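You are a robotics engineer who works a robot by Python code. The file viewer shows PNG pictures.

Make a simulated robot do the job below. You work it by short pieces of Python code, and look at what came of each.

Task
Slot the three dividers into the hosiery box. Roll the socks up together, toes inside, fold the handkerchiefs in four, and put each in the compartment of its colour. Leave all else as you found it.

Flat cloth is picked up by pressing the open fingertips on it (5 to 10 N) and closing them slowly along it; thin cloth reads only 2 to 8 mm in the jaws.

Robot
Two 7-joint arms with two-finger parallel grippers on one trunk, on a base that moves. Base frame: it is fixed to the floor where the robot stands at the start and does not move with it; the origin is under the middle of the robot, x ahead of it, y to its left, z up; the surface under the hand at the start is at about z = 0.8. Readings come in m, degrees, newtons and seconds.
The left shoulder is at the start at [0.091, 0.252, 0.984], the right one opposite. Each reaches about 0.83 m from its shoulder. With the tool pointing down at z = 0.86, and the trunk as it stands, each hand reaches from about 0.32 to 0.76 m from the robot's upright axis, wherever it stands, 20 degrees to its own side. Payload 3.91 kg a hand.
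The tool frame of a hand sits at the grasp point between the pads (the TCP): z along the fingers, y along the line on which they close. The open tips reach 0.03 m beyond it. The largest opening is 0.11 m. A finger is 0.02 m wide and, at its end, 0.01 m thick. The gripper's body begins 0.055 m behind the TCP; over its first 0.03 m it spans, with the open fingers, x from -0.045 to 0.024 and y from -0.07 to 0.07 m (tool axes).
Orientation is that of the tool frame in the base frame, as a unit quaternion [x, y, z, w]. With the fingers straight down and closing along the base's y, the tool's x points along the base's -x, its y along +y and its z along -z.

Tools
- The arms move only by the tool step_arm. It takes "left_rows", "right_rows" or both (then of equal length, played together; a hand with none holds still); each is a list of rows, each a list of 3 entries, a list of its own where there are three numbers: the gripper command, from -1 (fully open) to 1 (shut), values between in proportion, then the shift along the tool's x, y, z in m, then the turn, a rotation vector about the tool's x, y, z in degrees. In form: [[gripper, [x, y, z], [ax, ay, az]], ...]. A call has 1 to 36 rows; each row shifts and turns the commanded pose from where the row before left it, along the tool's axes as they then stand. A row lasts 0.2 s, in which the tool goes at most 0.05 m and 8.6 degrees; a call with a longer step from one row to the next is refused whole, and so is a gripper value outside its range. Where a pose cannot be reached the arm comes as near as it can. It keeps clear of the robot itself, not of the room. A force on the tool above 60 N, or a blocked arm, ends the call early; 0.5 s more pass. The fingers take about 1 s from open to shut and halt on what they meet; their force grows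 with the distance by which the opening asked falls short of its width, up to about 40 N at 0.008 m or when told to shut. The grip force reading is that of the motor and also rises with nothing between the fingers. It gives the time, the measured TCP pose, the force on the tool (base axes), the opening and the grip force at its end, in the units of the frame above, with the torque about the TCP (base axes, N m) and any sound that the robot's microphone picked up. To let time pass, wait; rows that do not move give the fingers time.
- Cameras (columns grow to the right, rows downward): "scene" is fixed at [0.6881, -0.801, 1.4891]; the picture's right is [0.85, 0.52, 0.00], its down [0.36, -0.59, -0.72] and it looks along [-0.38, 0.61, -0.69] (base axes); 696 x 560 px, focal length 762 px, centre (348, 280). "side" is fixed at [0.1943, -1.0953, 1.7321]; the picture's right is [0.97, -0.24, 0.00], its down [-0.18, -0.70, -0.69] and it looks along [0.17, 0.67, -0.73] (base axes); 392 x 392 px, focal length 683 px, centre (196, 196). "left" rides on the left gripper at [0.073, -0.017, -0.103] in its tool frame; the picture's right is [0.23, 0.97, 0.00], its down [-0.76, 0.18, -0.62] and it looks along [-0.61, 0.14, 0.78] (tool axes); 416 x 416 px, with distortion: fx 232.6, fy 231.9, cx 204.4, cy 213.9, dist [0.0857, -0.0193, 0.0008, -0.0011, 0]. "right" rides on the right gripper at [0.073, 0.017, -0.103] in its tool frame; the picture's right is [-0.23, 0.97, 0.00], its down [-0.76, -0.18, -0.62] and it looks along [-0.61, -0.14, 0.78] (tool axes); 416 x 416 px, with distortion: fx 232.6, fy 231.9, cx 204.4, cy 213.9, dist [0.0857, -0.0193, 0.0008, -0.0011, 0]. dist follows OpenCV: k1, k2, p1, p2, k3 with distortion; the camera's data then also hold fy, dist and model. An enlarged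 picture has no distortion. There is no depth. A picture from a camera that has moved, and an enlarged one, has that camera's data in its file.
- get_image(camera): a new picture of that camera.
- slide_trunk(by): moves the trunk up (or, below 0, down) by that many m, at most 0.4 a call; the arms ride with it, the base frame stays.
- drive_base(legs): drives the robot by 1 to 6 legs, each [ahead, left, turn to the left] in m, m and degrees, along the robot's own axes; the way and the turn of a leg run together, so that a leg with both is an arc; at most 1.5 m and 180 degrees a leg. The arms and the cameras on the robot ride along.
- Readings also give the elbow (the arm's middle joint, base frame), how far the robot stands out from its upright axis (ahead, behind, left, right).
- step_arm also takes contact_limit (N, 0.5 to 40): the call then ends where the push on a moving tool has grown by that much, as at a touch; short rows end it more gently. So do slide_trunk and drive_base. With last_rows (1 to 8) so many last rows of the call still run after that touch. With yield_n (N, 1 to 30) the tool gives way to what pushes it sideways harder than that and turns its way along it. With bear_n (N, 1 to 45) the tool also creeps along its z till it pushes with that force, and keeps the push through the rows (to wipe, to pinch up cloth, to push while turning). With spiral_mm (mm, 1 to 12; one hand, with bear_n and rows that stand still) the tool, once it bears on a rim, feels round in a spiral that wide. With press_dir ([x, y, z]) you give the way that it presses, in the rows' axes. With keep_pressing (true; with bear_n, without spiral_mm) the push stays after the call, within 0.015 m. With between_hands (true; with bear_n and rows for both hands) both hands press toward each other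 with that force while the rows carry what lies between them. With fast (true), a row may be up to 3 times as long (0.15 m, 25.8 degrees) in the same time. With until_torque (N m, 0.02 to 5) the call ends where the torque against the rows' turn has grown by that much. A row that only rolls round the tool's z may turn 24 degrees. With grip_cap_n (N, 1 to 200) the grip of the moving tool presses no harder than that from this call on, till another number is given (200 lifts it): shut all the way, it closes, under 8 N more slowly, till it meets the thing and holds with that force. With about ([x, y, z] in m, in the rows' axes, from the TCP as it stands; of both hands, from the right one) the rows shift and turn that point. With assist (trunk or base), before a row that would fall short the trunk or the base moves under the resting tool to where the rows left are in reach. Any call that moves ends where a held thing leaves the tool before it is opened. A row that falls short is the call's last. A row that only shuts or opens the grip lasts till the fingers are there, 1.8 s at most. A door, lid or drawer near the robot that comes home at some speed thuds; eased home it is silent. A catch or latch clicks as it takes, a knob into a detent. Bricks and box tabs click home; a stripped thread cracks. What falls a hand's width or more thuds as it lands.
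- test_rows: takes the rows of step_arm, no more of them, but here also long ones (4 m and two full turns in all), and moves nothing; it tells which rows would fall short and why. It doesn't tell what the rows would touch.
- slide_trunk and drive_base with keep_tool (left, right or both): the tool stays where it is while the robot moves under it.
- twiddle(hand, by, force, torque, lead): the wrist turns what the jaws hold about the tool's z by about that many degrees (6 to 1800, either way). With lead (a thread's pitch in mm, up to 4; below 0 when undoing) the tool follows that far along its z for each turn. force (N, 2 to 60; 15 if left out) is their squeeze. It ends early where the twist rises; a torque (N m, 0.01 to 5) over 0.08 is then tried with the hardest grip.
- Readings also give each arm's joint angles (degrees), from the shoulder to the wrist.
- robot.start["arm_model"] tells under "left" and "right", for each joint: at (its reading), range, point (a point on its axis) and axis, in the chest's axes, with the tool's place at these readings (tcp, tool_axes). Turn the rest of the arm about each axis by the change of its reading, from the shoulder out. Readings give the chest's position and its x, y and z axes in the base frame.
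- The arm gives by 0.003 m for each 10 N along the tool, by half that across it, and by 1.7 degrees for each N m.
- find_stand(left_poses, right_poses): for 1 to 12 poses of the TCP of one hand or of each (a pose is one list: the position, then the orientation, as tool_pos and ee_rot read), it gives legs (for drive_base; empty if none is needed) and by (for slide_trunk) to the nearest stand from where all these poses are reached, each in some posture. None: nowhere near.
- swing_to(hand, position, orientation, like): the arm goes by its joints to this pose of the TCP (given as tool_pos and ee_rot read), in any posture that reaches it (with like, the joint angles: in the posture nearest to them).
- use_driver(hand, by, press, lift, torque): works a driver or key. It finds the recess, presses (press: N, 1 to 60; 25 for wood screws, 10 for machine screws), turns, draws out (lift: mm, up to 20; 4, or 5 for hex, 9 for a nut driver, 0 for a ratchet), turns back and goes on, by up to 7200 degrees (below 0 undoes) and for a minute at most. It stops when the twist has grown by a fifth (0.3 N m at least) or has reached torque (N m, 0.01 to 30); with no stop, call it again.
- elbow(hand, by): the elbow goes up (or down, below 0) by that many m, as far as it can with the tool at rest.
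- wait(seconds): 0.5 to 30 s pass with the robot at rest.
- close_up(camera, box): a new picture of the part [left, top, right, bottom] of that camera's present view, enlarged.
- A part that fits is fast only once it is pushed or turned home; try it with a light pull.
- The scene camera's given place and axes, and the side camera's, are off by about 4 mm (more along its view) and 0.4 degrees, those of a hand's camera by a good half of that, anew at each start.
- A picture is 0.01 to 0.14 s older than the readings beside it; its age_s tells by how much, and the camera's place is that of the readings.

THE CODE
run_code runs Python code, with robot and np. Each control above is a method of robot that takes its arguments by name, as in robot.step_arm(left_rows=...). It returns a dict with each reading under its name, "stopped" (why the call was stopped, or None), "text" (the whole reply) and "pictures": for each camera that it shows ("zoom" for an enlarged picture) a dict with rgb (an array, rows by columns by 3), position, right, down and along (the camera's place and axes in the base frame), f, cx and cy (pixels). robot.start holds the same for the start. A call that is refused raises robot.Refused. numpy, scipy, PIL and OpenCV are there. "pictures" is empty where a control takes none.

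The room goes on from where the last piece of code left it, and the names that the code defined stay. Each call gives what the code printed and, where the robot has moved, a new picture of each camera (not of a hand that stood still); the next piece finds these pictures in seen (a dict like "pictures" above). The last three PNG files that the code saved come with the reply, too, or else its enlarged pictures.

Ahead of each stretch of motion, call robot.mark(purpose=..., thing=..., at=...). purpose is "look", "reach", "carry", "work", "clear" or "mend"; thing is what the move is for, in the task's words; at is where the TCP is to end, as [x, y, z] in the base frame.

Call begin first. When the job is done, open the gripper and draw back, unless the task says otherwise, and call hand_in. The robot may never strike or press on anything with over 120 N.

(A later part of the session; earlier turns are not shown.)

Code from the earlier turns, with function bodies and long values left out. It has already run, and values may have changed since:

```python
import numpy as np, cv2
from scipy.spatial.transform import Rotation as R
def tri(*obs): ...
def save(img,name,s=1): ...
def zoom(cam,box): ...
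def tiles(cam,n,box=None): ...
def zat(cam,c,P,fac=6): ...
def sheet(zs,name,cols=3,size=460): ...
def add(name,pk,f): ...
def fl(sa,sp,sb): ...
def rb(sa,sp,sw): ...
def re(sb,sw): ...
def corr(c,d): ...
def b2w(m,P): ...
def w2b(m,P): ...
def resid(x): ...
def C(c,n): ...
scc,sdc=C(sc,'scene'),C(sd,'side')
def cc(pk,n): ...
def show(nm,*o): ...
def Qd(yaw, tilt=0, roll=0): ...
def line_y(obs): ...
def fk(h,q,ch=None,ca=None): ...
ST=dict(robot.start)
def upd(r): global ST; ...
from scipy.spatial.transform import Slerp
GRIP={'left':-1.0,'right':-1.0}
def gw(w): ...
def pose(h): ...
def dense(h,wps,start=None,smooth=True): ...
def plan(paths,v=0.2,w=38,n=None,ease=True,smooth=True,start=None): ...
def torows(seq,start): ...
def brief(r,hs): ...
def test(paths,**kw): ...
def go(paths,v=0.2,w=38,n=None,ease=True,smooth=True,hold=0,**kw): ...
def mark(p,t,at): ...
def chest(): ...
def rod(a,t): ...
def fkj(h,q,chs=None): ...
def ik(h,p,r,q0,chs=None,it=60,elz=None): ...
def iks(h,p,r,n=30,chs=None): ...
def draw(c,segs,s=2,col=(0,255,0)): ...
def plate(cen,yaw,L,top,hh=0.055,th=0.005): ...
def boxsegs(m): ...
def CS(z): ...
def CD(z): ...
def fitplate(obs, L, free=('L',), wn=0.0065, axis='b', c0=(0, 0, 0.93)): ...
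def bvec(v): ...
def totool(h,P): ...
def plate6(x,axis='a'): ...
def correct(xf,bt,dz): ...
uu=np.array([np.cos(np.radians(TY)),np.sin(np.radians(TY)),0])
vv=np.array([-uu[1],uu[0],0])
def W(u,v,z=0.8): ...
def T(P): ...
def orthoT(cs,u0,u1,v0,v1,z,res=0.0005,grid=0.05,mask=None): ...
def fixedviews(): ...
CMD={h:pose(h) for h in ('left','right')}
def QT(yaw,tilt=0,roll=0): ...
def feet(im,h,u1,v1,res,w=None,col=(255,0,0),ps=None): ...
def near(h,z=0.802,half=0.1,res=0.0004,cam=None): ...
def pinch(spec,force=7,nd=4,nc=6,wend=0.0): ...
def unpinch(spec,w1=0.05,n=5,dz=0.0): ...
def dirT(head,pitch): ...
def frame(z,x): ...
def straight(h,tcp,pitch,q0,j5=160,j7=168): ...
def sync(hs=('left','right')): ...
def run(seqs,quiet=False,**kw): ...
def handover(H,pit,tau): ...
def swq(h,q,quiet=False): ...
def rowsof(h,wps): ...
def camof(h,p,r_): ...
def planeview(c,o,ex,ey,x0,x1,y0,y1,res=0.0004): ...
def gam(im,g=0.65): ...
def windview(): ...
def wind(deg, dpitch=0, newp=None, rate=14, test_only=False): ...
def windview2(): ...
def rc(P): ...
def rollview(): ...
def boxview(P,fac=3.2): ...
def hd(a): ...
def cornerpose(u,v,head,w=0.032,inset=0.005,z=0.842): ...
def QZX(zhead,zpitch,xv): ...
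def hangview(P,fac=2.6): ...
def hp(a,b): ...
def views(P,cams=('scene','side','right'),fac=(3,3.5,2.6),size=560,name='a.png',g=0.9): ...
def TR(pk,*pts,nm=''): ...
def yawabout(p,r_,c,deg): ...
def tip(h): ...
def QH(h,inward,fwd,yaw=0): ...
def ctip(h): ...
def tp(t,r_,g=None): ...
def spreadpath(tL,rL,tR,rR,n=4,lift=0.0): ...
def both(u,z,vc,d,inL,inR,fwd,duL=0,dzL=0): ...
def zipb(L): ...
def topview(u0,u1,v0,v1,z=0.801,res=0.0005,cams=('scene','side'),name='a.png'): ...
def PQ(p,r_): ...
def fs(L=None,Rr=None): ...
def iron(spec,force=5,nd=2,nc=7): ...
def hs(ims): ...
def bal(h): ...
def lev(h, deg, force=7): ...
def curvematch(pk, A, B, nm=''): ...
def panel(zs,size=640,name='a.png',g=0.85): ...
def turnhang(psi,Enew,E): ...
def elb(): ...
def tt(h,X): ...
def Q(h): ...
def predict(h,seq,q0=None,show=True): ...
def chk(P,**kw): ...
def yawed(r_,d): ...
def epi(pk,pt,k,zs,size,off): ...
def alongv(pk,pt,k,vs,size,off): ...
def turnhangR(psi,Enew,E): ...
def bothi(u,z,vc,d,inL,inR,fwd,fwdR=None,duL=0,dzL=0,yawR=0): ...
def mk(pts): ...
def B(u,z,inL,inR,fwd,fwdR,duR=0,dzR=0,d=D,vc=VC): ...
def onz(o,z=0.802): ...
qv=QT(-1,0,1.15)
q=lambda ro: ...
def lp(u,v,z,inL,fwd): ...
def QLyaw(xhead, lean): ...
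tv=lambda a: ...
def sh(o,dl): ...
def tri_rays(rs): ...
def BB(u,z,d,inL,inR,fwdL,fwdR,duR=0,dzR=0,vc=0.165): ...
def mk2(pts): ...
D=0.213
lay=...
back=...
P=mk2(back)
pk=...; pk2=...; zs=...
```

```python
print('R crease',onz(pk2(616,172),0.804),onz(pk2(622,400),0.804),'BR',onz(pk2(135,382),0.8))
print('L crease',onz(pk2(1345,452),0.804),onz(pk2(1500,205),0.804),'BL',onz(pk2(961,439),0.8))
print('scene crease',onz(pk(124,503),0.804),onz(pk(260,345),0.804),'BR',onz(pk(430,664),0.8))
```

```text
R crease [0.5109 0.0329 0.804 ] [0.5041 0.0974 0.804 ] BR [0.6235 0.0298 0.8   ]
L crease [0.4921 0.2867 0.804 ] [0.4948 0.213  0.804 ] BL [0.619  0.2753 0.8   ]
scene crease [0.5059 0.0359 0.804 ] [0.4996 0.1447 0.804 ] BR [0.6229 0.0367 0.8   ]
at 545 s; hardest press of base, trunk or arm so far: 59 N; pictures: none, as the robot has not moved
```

```python
qL=CMD['left'][1];qR=CMD['right'][1]
mark('clear','blue handkerchief',W(0.62,0.06,0.89))
tl,tr=T(ctip('left')),T(ctip('right'))
SL=[(0.003,0,0,1),(0.006,0,0,1),(0.007,0,0,gw(0.012)),(0.008,0,0.001,gw(0.02)),(0.012,0,0.003,gw(0.022)),(0.02,0.001,0.01,gw(0.022)),(0.028,0.002,0.025,gw(0.022)),(0.034,0.004,0.045,gw(0.022))]
SR=[(0.0,0,0,1),(0.0,0,0,1),(0.0,0,0,gw(0.012)),(0.001,0,0.001,gw(0.02)),(0.005,0,0.005,gw(0.022)),(0.011,0,0.014,gw(0.022)),(0.016,0,0.028,gw(0.022)),(0.018,0,0.047,gw(0.022))]
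r=run({'left':[tp(W(tl[0]+a,tl[1]+b,tl[2]+c),qL,g) for a,b,c,g in SL],'right':[tp(W(tr[0]+a,tr[1]+b,tr[2]+c),qR,g) for a,b,c,g in SR]})
ql=QLyaw(125,0.12*uu-0.3*vv)
PL=[tp(W(0.66,0.285,0.92),QLyaw(200,-0.15*uu-0.05*vv),gw(0.025)),tp(W(0.70,0.25,0.93),ql,gw(0.03))]
PR=[tp(W(0.575,0.10,0.885),Slerp([0,1],R.concatenate([qR,qv]))(0.5),gw(0.05)),tp(W(0.508,0.158,0.845),qv,gw(0.09))]
P={'left':PL,'right':PR};ok=chk(P,v=0.15,w=40)
def clear2(sq):
    oL=predict('left',sq['left'],show=False);oR=predict('right',sq['right'],show=False);m=[]
    for a,b,sa,sb in zip(oL,oR,sq['left'],sq['right']):
        def pts(o,s):
            wr=s[0]-s[1].apply([0,0,0.19]);el=W(*o[2]);return [(el+(wr-el)*t,0.06) for t in np.linspace(0,1,8)]+[(s[0]+s[1].apply(x),rad) for x,rad in [((0,0,0.02),0.02),((-0.01,0.04,-0.075),0.045),((-0.01,-0.04,-0.075),0.045),((0,0,-0.13),0.045),((0.073,0,-0.11),0.03)]]
        m.append(min(np.linalg.norm(p-q_)-r1-r2 for p,r1 in pts(a,sa) for q_,r2 in pts(b,sb)))
    return np.round(m,3)
print(clear2(plan(P,v=0.15,w=40)))
```

```text
t=547.2 stopped=None
  left pos [0.677  0.1761 0.8855] F [0.5 0.  0.3] T [0.   0.04 0.02] w 0.0226 gf 0.2 q [ 120   24 -114   58  111  -98  120]
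  right pos [ 0.6257 -0.0413  0.8882] F [-0.2  0.3  0.9] T [-0.06 -0.07  0.  ] w 0.0226 gf 0.1 q [ 116   -6 -112   41  132  -87  -46]
  left joints allow a turn about the tool's z of: [290.0, -50.0] | right joints allow a turn about the tool's z of: [220.0, -130.0] | hardest press of base, trunk or arm so far: 59 N | stops so far: 1
left min elbow z 1.146 end elbow [0.41  0.471 1.149] end q [119.  42. -94.  78. 102. -73. -19.] max err 0.0001 min|j6| 73
right min elbow z 1.129 end elbow [ 0.43  -0.091  1.236] end q [ 139.  -21. -130.   78.  129.  -52.   78.] max err 0.0002 min|j6| 50
every row is in reach
[0.07  0.072 0.07  0.069 0.071 0.074 0.079 0.084 0.091 0.097 0.093 0.087 0.082 0.078 0.076 0.074 0.074 0.076 0.077 0.077 0.078]
at 547 s; hardest press of base, trunk or arm so far: 59 N; pictures: scene, right, left, side
```

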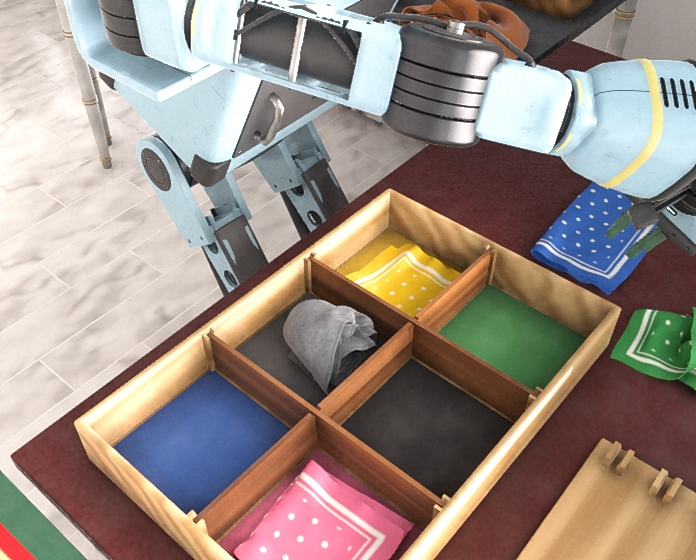

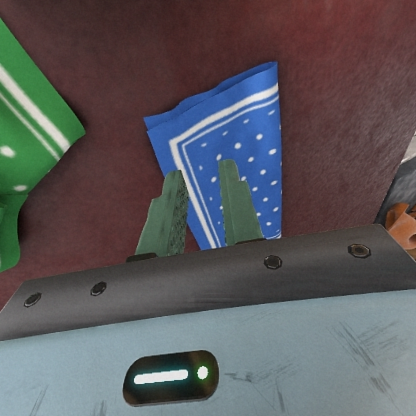

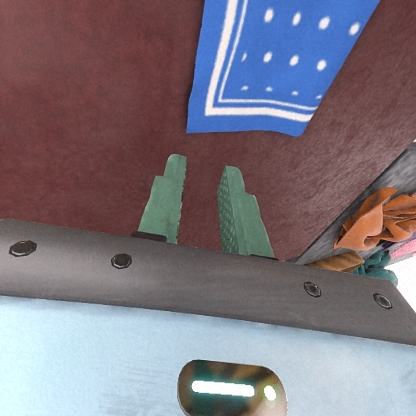

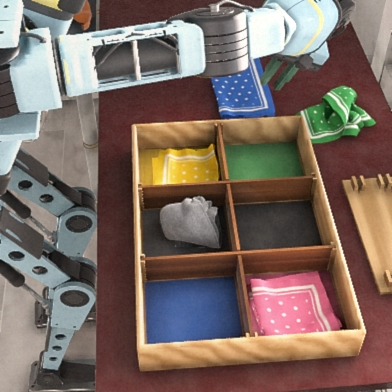

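```python
if ok:
    mark('reach','blue handkerchief',PR[-1][0])
    r=go(P,v=0.15,w=40);elb()
    LG1=zoom('left',[90,40,320,270])
    save(hs([near('right',0.803,0.14,0.0004),cv2.resize(gam(LG1['rgb'],0.85),(700,700),interpolation=cv2.INTER_CUBIC)]),'a.png')
```

```text
t=552.5 stopped=None
  left pos [0.7291 0.1516 0.958 ] F [ 0.7 -0.1  0.3] T [ 0.03  0.1  -0.02] w 0.0286 gf 0.0 q [119  41 -93  77 102 -74 -20]
  right pos [0.5271 0.0805 0.8748] F [ 0.   0.2 -0.1] T [-0.02  0.    0.  ] w 0.0886 gf 0.2 q [109 -10 -95  77  84 -84  88]
  left joints allow a turn about the tool's z of: [150.0, -190.0] | right joints allow a turn about the tool's z of: [80.0, -260.0] | hardest press of base, trunk or arm so far: 59 N | stops so far: 1
elbows [0.413 0.469 1.147] [ 0.463 -0.147  1.095]
at 553 s; hardest press of base, trunk or arm so far: 59 N; pictures: scene, right, left, side, a.png
```

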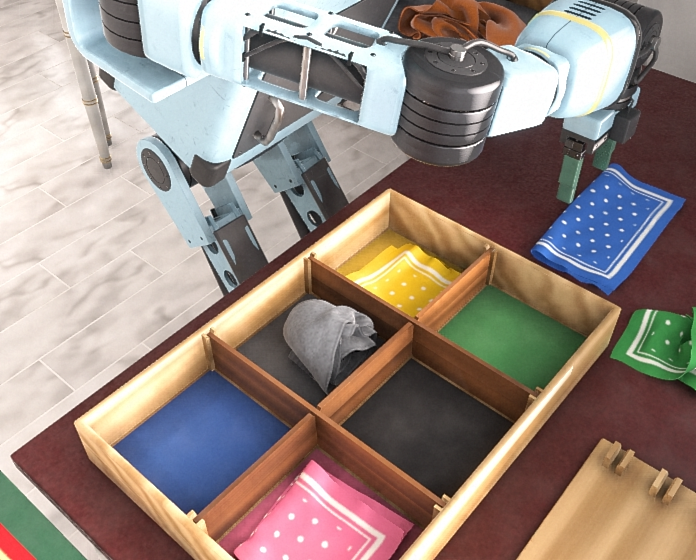

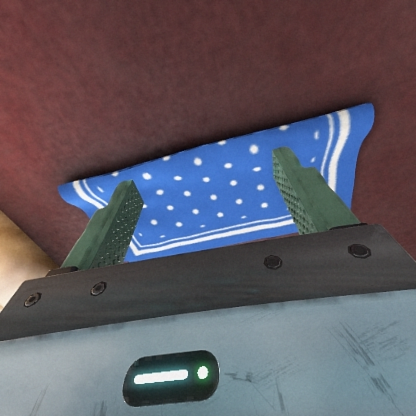

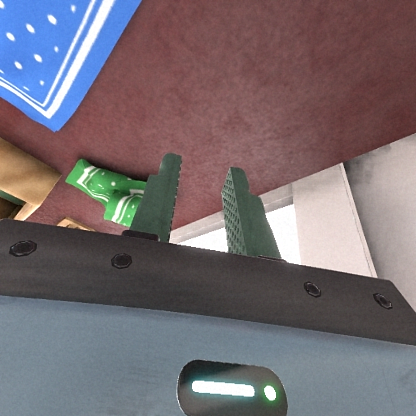

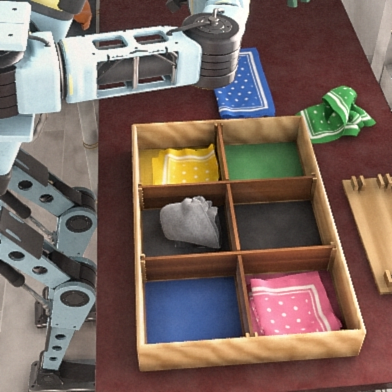

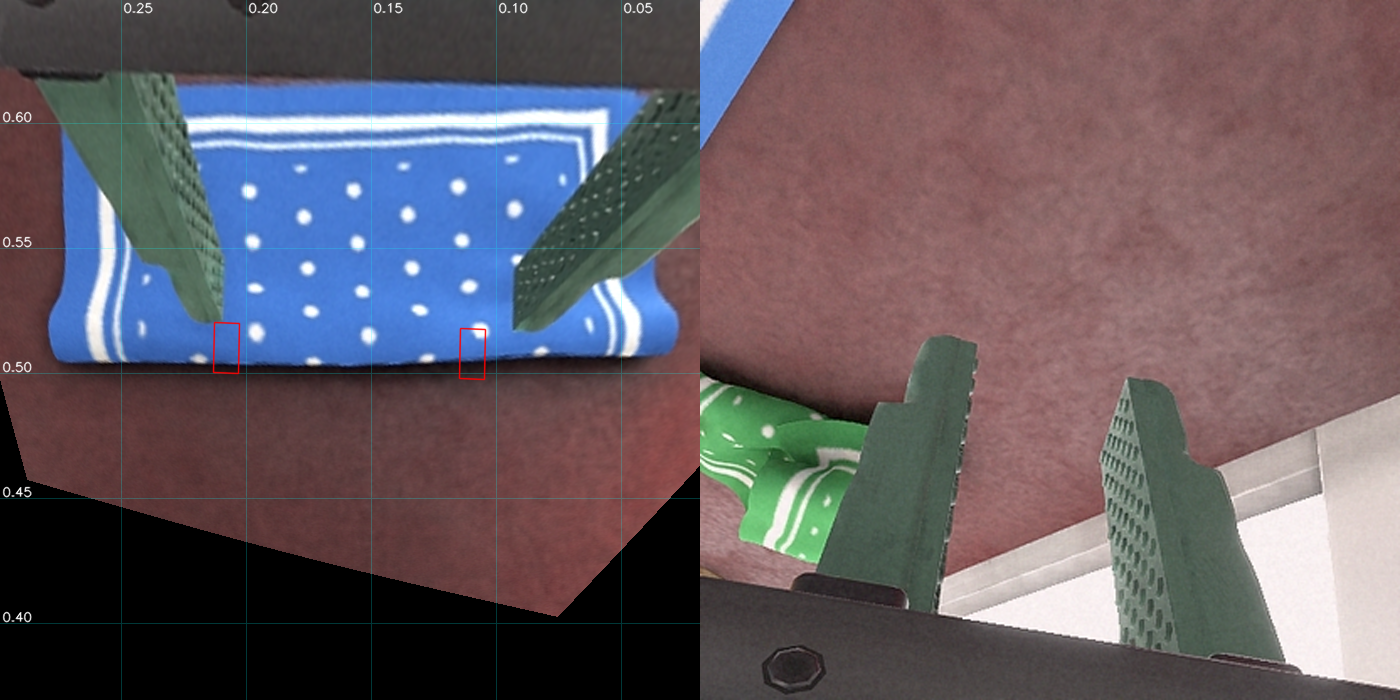

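```python
UB,VB=0.510,0.155
mark('work','blue handkerchief',W(UB,VB,0.83))
r=go({'right':[tp(W(UB,VB,0.804),qv,gw(0.09))]},v=0.07)
p,r_=CMD['right']
r=run({'right':[(p,r_,GRIP['right'])]*4},bear_n=6.5)
off=bal('right')
save(near('right',0.802,0.14,0.0004),'a.png')
```

```text
t=553.9 stopped=None
  right pos [0.5281 0.0764 0.8335] F [ 0.1  0.1 -0.1] T [-0.02  0.02 -0.01] w 0.0886 gf 0.0 q [105 -10 -97  75  81 -81  87]
  right joints allow a turn about the tool's z of: [100.0, -260.0] | hardest press of base, trunk or arm so far: 59 N | stops so far: 1
t=554.9 stopped=None
  right pos [0.528  0.0764 0.828 ] F [-0.7 -1.1  6.1] T [ 0.09 -0.01 -0.02] w 0.0886 gf 0.1 q [105 -10 -98  74  80 -81  87]
  right joints allow a turn about the tool's z of: [100.0, -260.0] | hardest press of base, trunk or arm so far: 59 N | stops so far: 1
right Fz 6.1 load offset along tool y 0.0251 half span 0.0493 told slope of y 0.89 deg cmd 1.15 y heading [0.02 1.  ]
at 555 s; hardest press of base, trunk or arm so far: 59 N; pictures: scene, right, side, a.png
```

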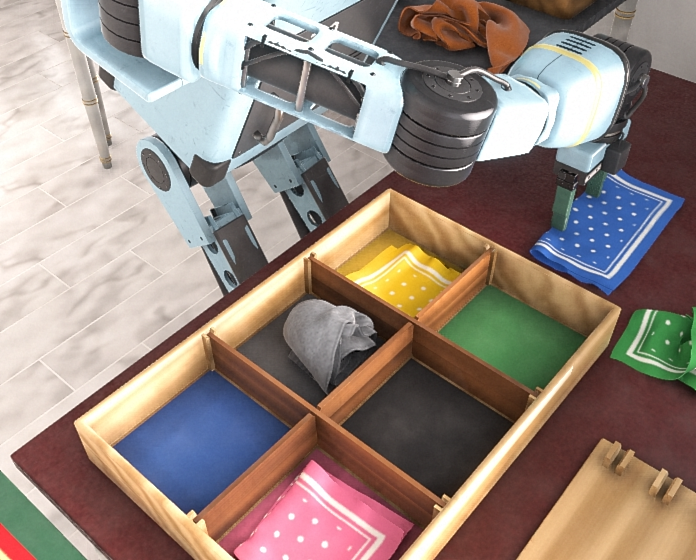

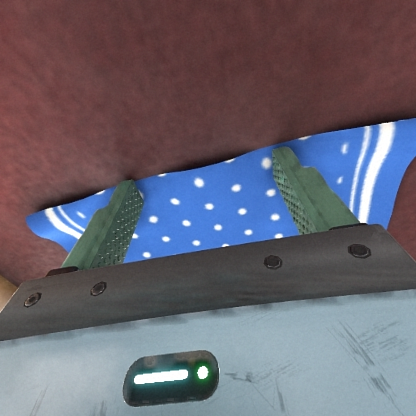

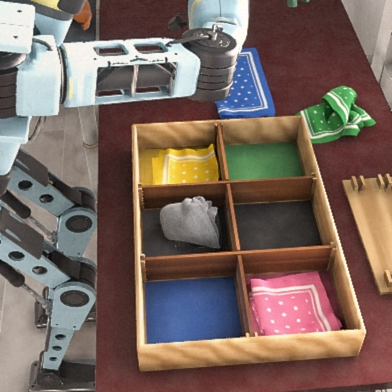

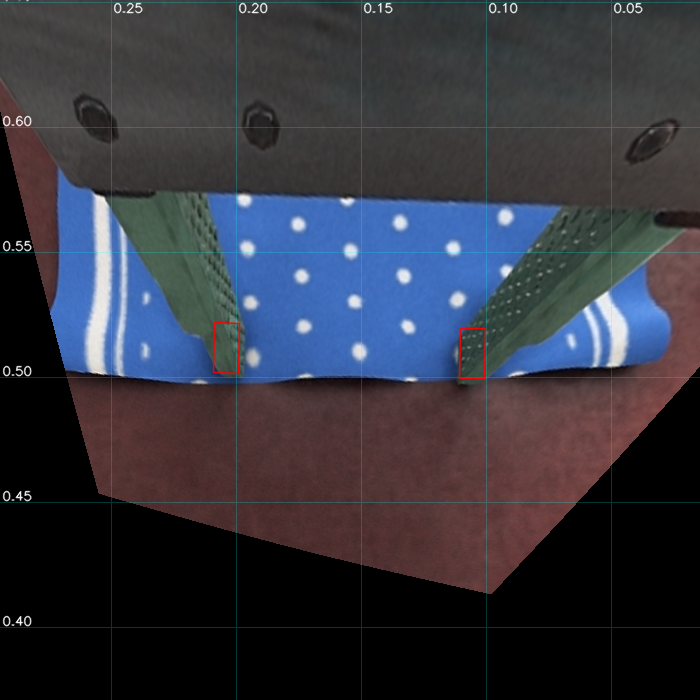

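```python
qv2=QT(-1,0,1.4);t_=ctip('right');w_=tp(t_,qv2)
S=[(w_[0],qv2,gw(w)) for w in np.linspace(0.09,0.013,13)]+[(w_[0],qv2,gw(0.013))]
r=run({'right':S},bear_n=6.5)
pk=views(W(0.555,0.155,0.82),cams=('scene','side','right'),fac=(4,5,1.6),size=600)
```

```text
t=560.3 stopped=None
  right pos [0.5277 0.0764 0.828 ] F [-0.3  0.6  6.1] T [-0.04  0.   -0.01] w 0.0130 gf 4.0 q [105  -9 -97  75  80 -81  87]
  right joints allow a turn about the tool's z of: [90.0, -260.0] | hardest press of base, trunk or arm so far: 59 N | stops so far: 1
at 560 s; hardest press of base, trunk or arm so far: 59 N; pictures: scene, right, side, a.png
```

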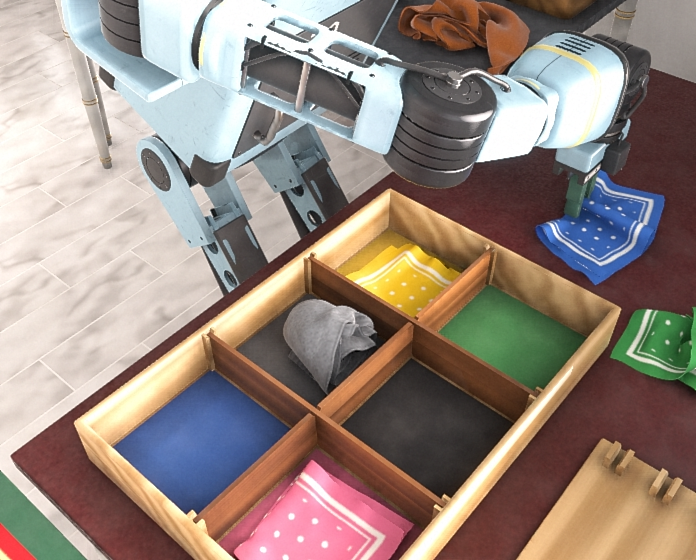

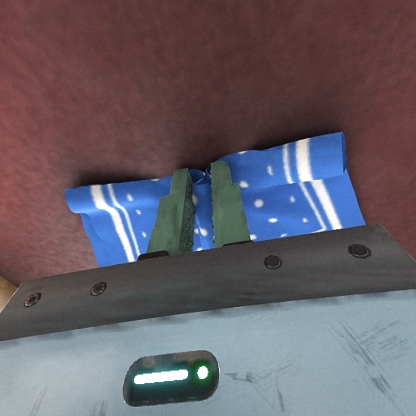

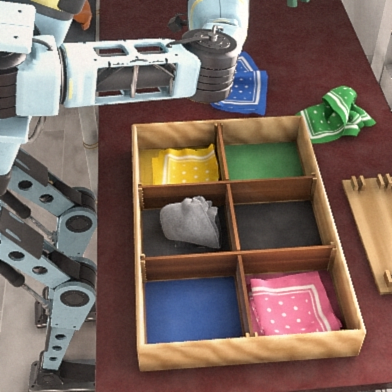

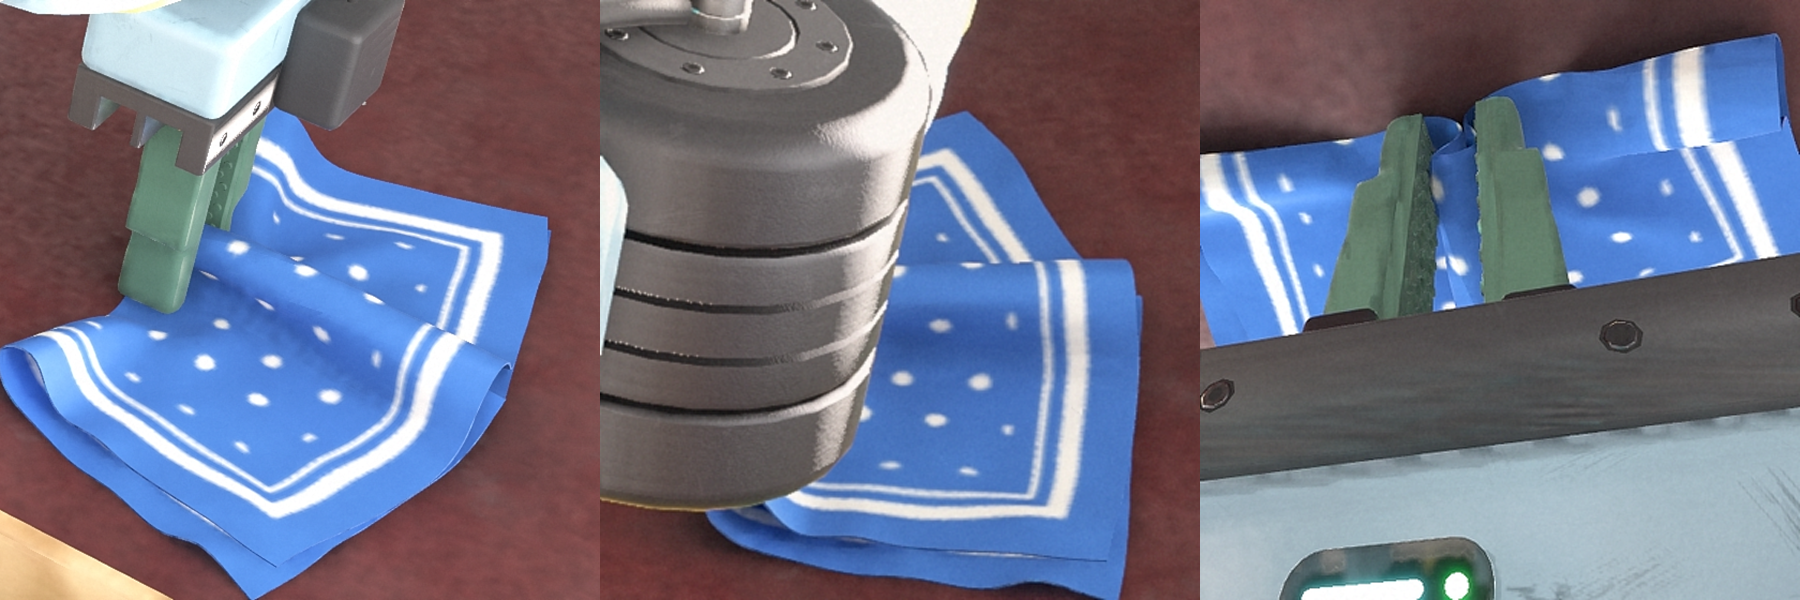

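```python
Xc=TR(pk,(452,338),(1072,262),nm='crest');TR(pk,(547,216),(968,112),nm='TL');TR(pk,(275,566),(1107,560),nm='TR');TR(pk,(505,400),(1140,300),nm='lower crest')
vr=VB+(T(Xc)[1]-VB)*0.04/(T(Xc)[0]-UB);print(vr)
vr=float(np.clip(vr,VB-0.006,VB+0.006))
mark('work','blue handkerchief',W(UB+0.041,vr,0.831))
p0=tp(W(UB,VB,0.801),qv2)
r=run({'right':[(p0[0],qv2,1.0)]*2})
dv=vr-VB
S=[tp(W(UB+a,VB+dv*a/0.041,z),qv2,gw(w)) for a,z,w in [(0,0.803,0.022),(0,0.807,0.044),(0.002,0.81,0.044),(0.011,0.811,0.044),(0.023,0.811,0.044),(0.035,0.81,0.044),(0.041,0.807,0.044)]]
r=run({'right':S})
pk=views(W(0.56,0.155,0.82),cams=('scene','side','right'),fac=(4,5,1.6),size=600)
```

```text
crest [0.6037 0.1544 0.8308] [0.0002, 0.0002]
TL [0.5919 0.2712 0.8021] [0.0004, 0.0004]
TR [0.6003 0.0573 0.8019] [0.0001, 0.0001]
lower crest [0.6247 0.1561 0.8154] [0.0003, 0.0003]
0.15473797015383098
t=561.2 stopped=None
  right pos [0.5277 0.0767 0.8303] F [0.1 0.  0.4] T [-0.01  0.01 -0.01] w 0.0029 gf 16.9 q [105 -10 -97  74  81 -81  87]
  right joints allow a turn about the tool's z of: [100.0, -260.0] | hardest press of base, trunk or arm so far: 59 N | stops so far: 1
t=563.1 stopped=None
  right pos [0.5678 0.0696 0.8359] F [-0.2  0.3 -0.5] T [-0.05 -0.03 -0.01] w 0.0439 gf 0.1 q [105 -11 -95  65  81 -82  79]
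  right joints allow a turn about the tool's z of: [90.0, -250.0] | hardest press of base, trunk or arm so far: 59 N | stops so far: 1
at 563 s; hardest press of base, trunk or arm so far: 59 N; pictures: scene, right, side, a.png
```

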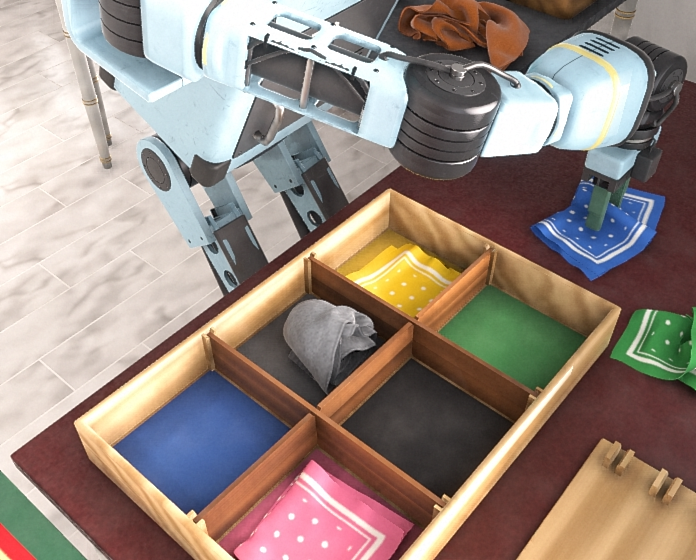

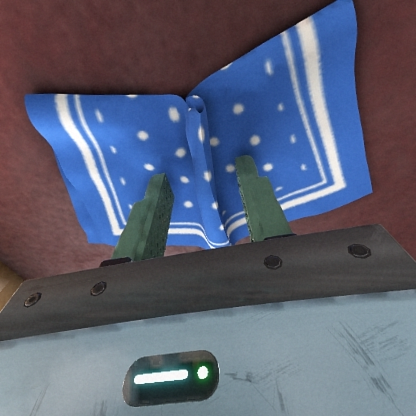

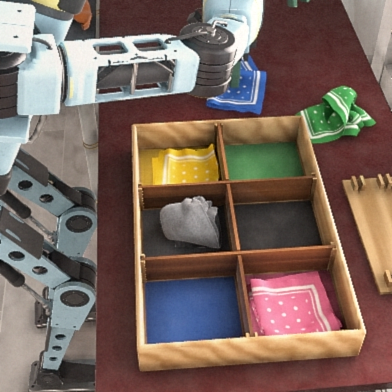

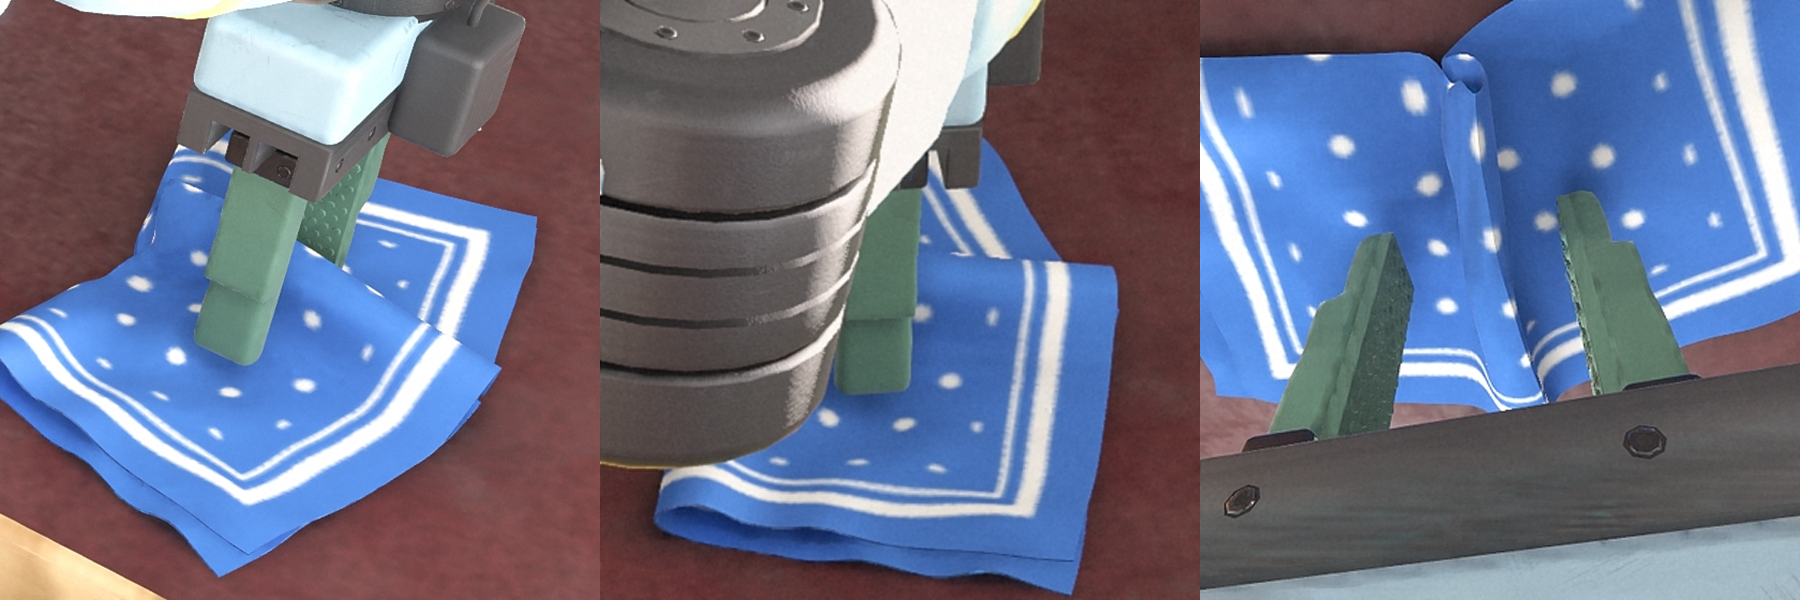

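```python
S=[tp(W(UB+0.041,vr,z),qv2,g) for z,g in [(0.805,gw(0.04)),(0.804,gw(0.031)),(0.8036,gw(0.021)),(0.8033,gw(0.011)),(0.803,1.0),(0.803,1.0),(0.803,1.0)]]
r=run({'right':S})
if ST['right_grip_width']>0.0012:
    mark('carry','blue handkerchief',W(0.54,0.12,0.97))
    r=go({'right':[tp(W(UB+0.041,vr-0.003,0.865),qv,1),tp(W(0.545,0.125,0.94),qv,1)]},v=0.08)
pk=views(W(0.55,0.125,0.88),cams=('scene','side','right'),fac=(3.5,4.5,1.6),size=600)
```

```text
t=569.6 stopped=None
  right pos [0.5678 0.0695 0.8324] F [0.7 0.6 1.8] T [-0.02 -0.02 -0.01] w 0.0032 gf 5.4 q [105 -11 -96  65  81 -82  78]
  right joints allow a turn about the tool's z of: [90.0, -250.0] | hardest press of base, trunk or arm so far: 59 N | stops so far: 1
t=572.3 stopped=None
  right pos [0.5591 0.0426 0.9698] F [-0.1  0.2 -0.3] T [-0.03  0.    0.  ] w 0.0030 gf 4.4 q [117  -5 -86  76  90 -93  83]
  right joints allow a turn about the tool's z of: [90.0, -250.0] | hardest press of base, trunk or arm so far: 59 N | stops so far: 1
at 573 s; hardest press of base, trunk or arm so far: 59 N; pictures: scene, right, side, a.png
```

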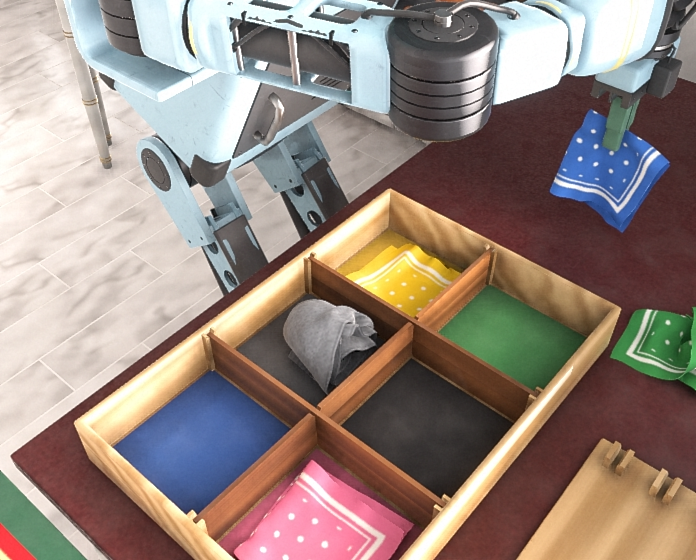

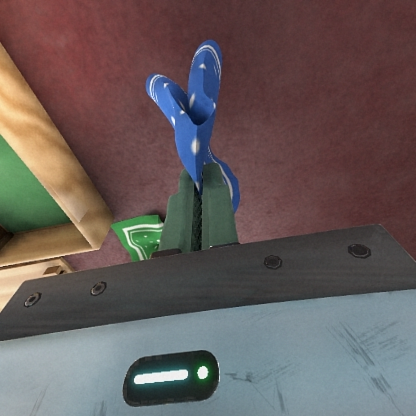

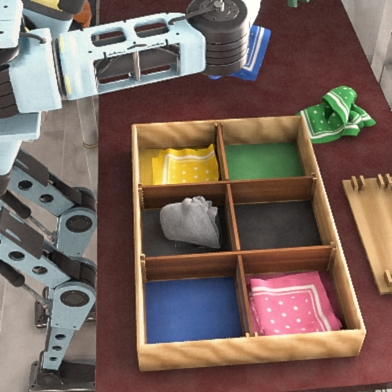

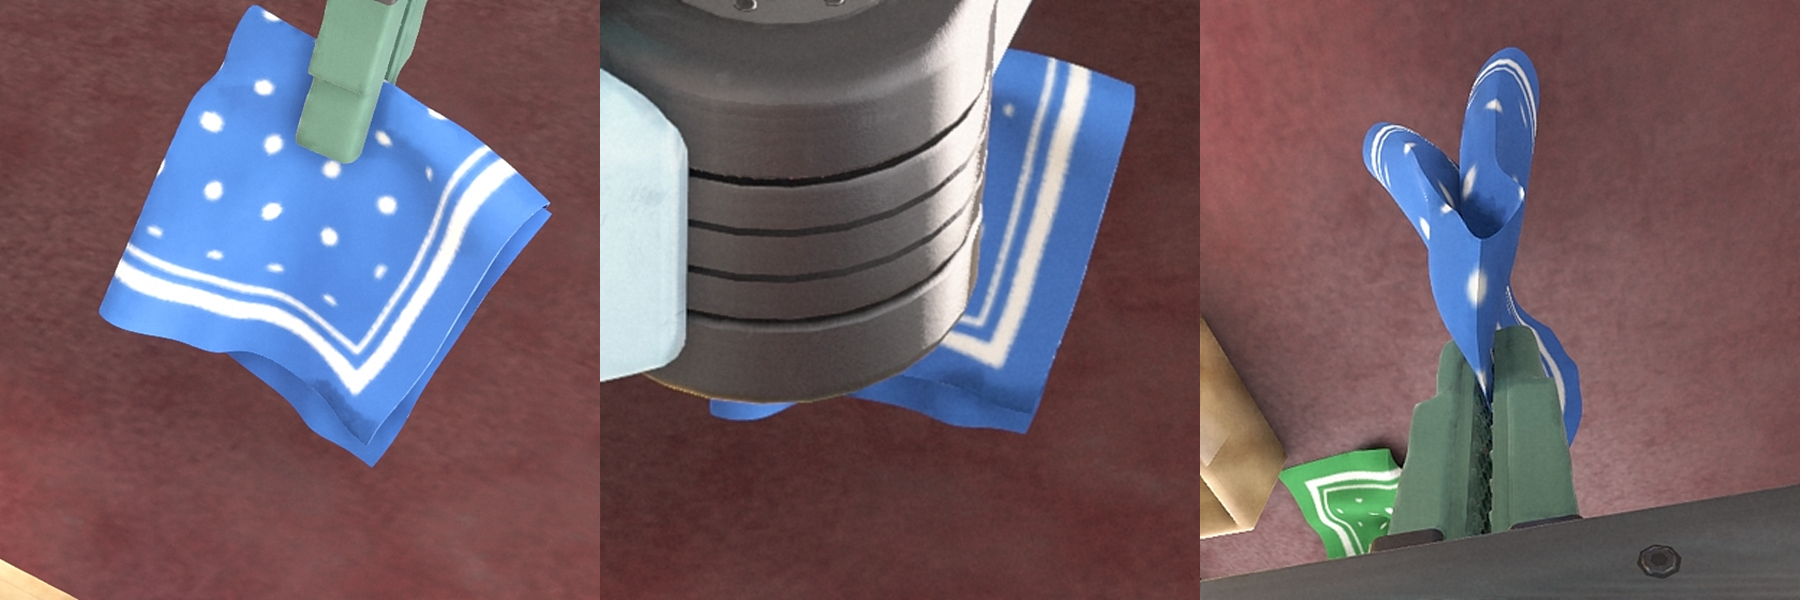

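```python
print('tip',T(tip('right')))
TR(pk,(549,205),(1134,88),nm='open top');TR(pk,(372,466),(1026,433),nm='corner');TR(pk,(100,314),(712,415),nm='crease low')
VT=-0.454
qy=lambda a:QT(a,0,1.0 if a<10 else 0)
P={'right':[tp(W(0.552,0.04,0.985),qy(8),1),tp(W(0.56,-0.12,0.997),qy(33),1),tp(W(0.565,-0.30,0.997),qy(62),1),tp(W(0.56,-0.42,0.987),qy(84),1),tp(W(0.545,VT,0.962),qy(88.5),1),tp(W(0.523,VT,0.935),qy(88.5),1)]}
mark('carry','blue handkerchief',W(0.37,VT,0.85))
if chk(P,v=0.16):
    r=go(P,v=0.16)
    c=robot.get_image(camera='right')['pictures']['right']
    a=orthoT(c,0.30,0.66,-0.56,-0.33,0.8046,0.0005,grid=0.025);b=orthoT(c,0.30,0.66,-0.56,-0.33,0.862,0.0005,grid=0.025)
    save(hs([a,b]),'b.png')
    pk=views(W(0.48,-0.44,0.86),cams=('scene','side'),fac=(2.2,3.2),size=700)
```

```text
tip [0.5461 0.126  0.9398]
open top [0.6165 0.1282 0.9498] [0.0001, 0.0001]
corner [0.5911 0.1235 0.829 ] [0.0001, 0.0001]
crease low [0.4896 0.1013 0.859 ] [0.0004, 0.0004]
right min elbow z 1.134 end elbow [ 0.232 -0.554  1.134] end q [110.  80. -80. 104.  90. -94. -64.] max err 0.0000 min|j6| 93
every row is in reach
!! right off target by [-0.0043  0.0019  0.006 ]
t=577.4 stopped=None
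  right pos [ 0.4449 -0.5252  0.971 ] F [ 0.   0.2 -0.3] T [-0.03  0.01 -0.01] w 0.0029 gf 5.3 q [108  80 -77 106  89 -96 -62]
  right joints allow a turn about the tool's z of: [230.0, -110.0] | hardest press of base, trunk or arm so far: 59 N | stops so far: 1
at 578 s; hardest press of base, trunk or arm so far: 59 N; pictures: scene, right, side, b.png, a.png
```

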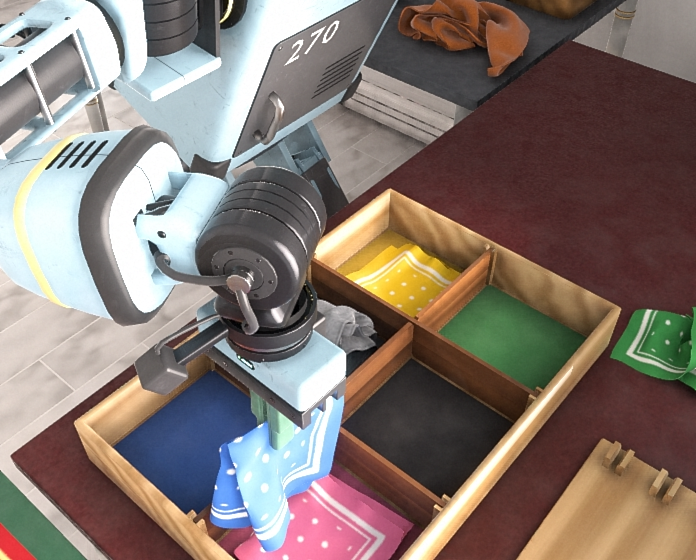

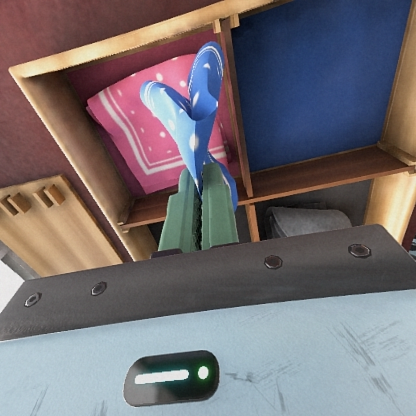

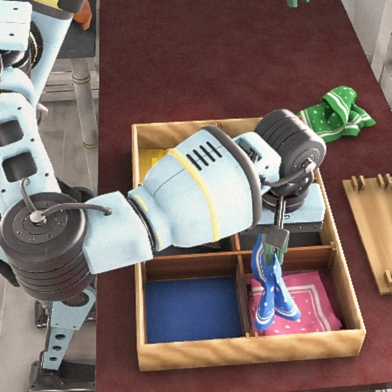

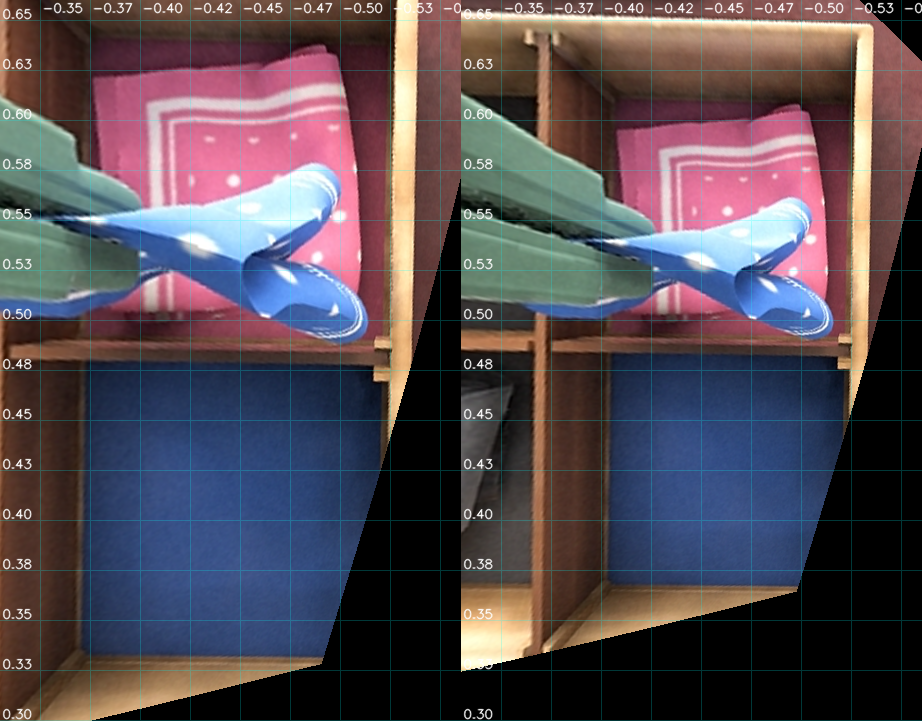

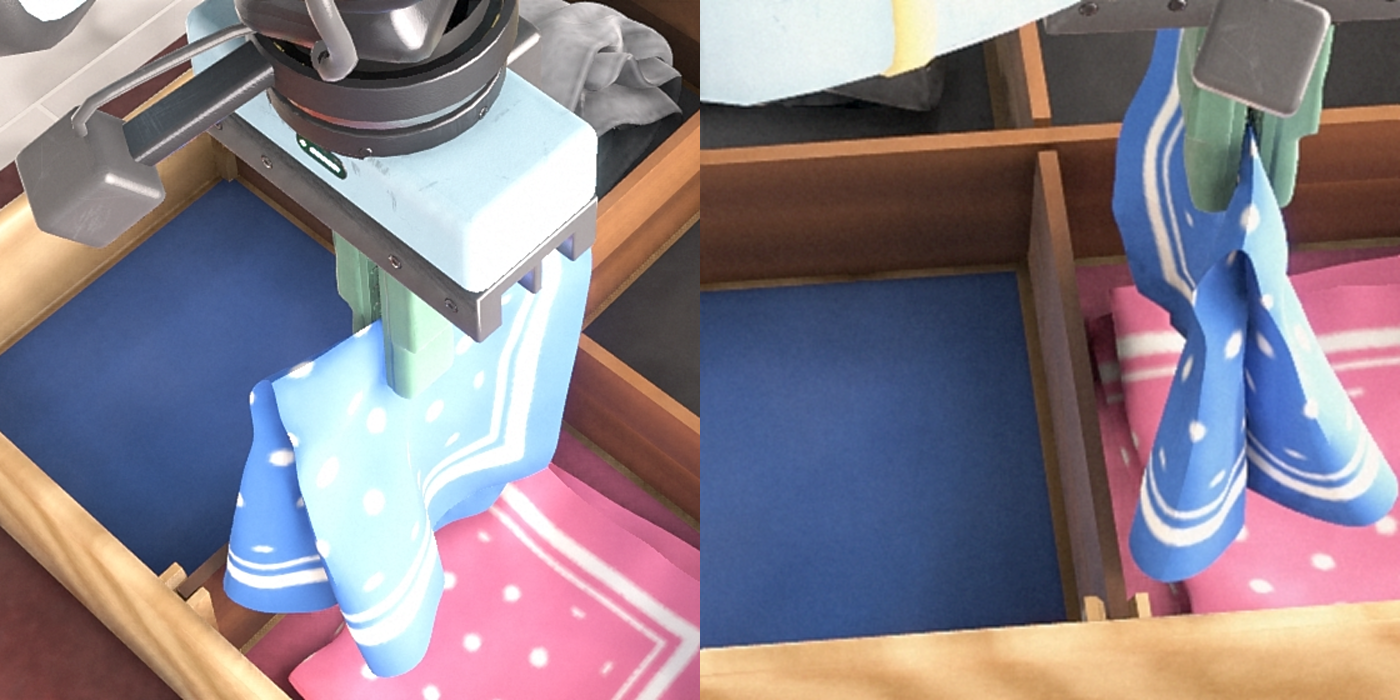

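```python
print(T(tip('right')),T(ctip('right')))
VT=-0.4535
qb=lambda f:yawed(QH('right',0,f),-1.5)
pts=[(0.514,0.927,0.5),(0.488,0.915,1.5),(0.455,0.888,3),(0.43,0.853,5),(0.406,0.828,7),(0.386,0.82,8),(0.370,0.818,8)]
P={'right':[tp(W(u,VT,z),qb(f),1) for u,z,f in pts]}
if chk(P,v=0.07):
    r=go(P,v=0.07);elb();print(T(tip('right')))
pk=views(W(0.41,-0.44,0.83),cams=('scene','side','right'),fac=(2.2,3.5,1.2),size=620)
```

```text
[ 0.5183 -0.4532  0.941 ] [ 0.5183 -0.4532  0.941 ]
right min elbow z 1.132 end elbow [ 0.08  -0.56   1.165] end q [ 93. 107. -93. 133.  72. -60. -58.] max err 0.0002 min|j6| 60
every row is in reach
t=582.0 stopped=None
  right pos [ 0.2944 -0.5027  0.8488] F [ 0.2  0.1 -0.3] T [-0.03 -0.04 -0.01] w 0.0032 gf 5.8 q [ 96 107 -95 133  73 -61 -59]
  right joints allow a turn about the tool's z of: [230.0, -110.0] | hardest press of base, trunk or arm so far: 59 N | stops so far: 1
elbows [0.412 0.469 1.147] [ 0.079 -0.56   1.16 ]
[ 0.3703 -0.4531  0.8191]
at 582 s; hardest press of base, trunk or arm so far: 59 N; pictures: scene, right, side, a.png
```

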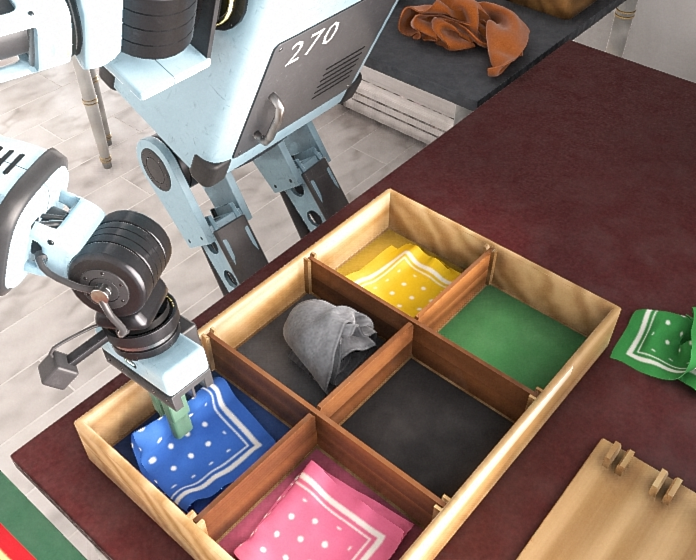

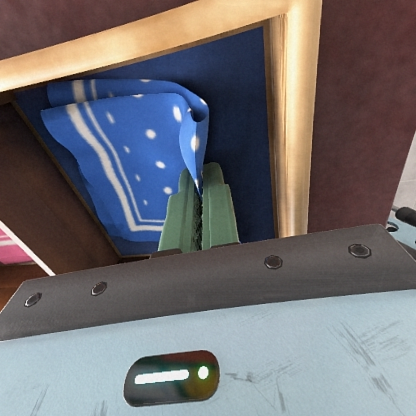

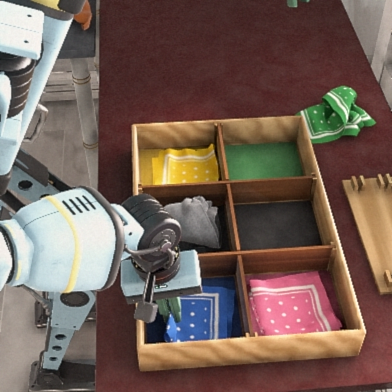

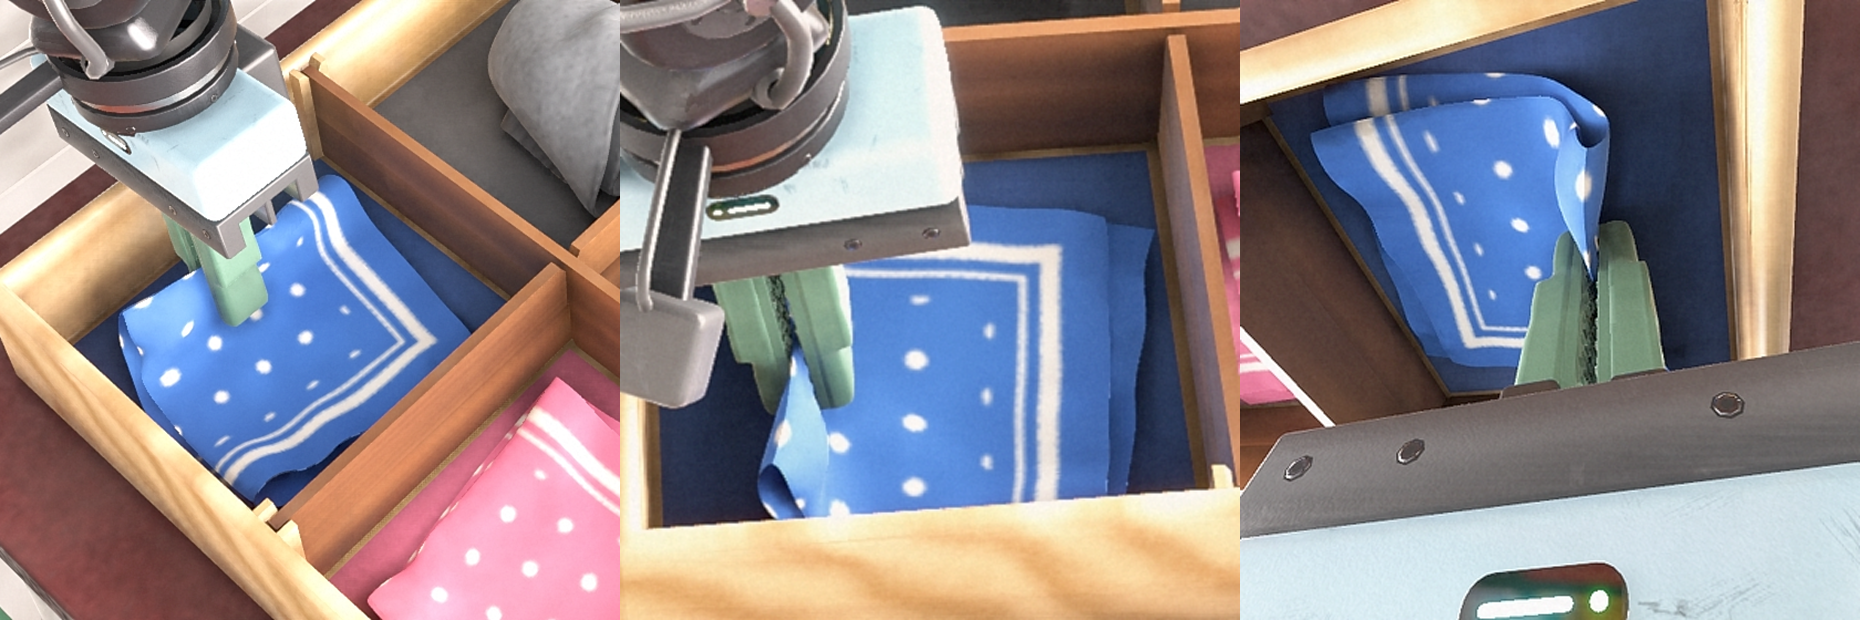

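```python
mark('clear','blue handkerchief',W(0.38,VT,0.96))
S=[tp(W(u,VT,z),qb(f),gw(w)) for u,z,f,w in [(0.3685,0.8185,8,0.016),(0.367,0.82,7,0.018),(0.365,0.826,5.5,0.018),(0.362,0.835,4,0.018),(0.359,0.847,3,0.018),(0.356,0.862,2,0.018),(0.355,0.88,1,0.018),(0.36,0.90,1,0.018),(0.37,0.92,1,0.018),(0.378,0.93,1,0.018)]]
r=run({'right':S})
pk=views(W(0.41,-0.44,0.82),cams=('scene','side','right'),fac=(3,4.5,1.6),size=620)
```

```text
t=584.6 stopped=None
  right pos [ 0.306  -0.5044  0.9615] F [-0.1  0.1 -0.3] T [-0.01  0.    0.  ] w 0.0181 gf 0.0 q [103 105 -76 131  93 -88 -63]
  right joints allow a turn about the tool's z of: [230.0, -100.0] | hardest press of base, trunk or arm so far: 59 N | stops so far: 1
at 585 s; hardest press of base, trunk or arm so far: 59 N; pictures: scene, right, side, a.png
```

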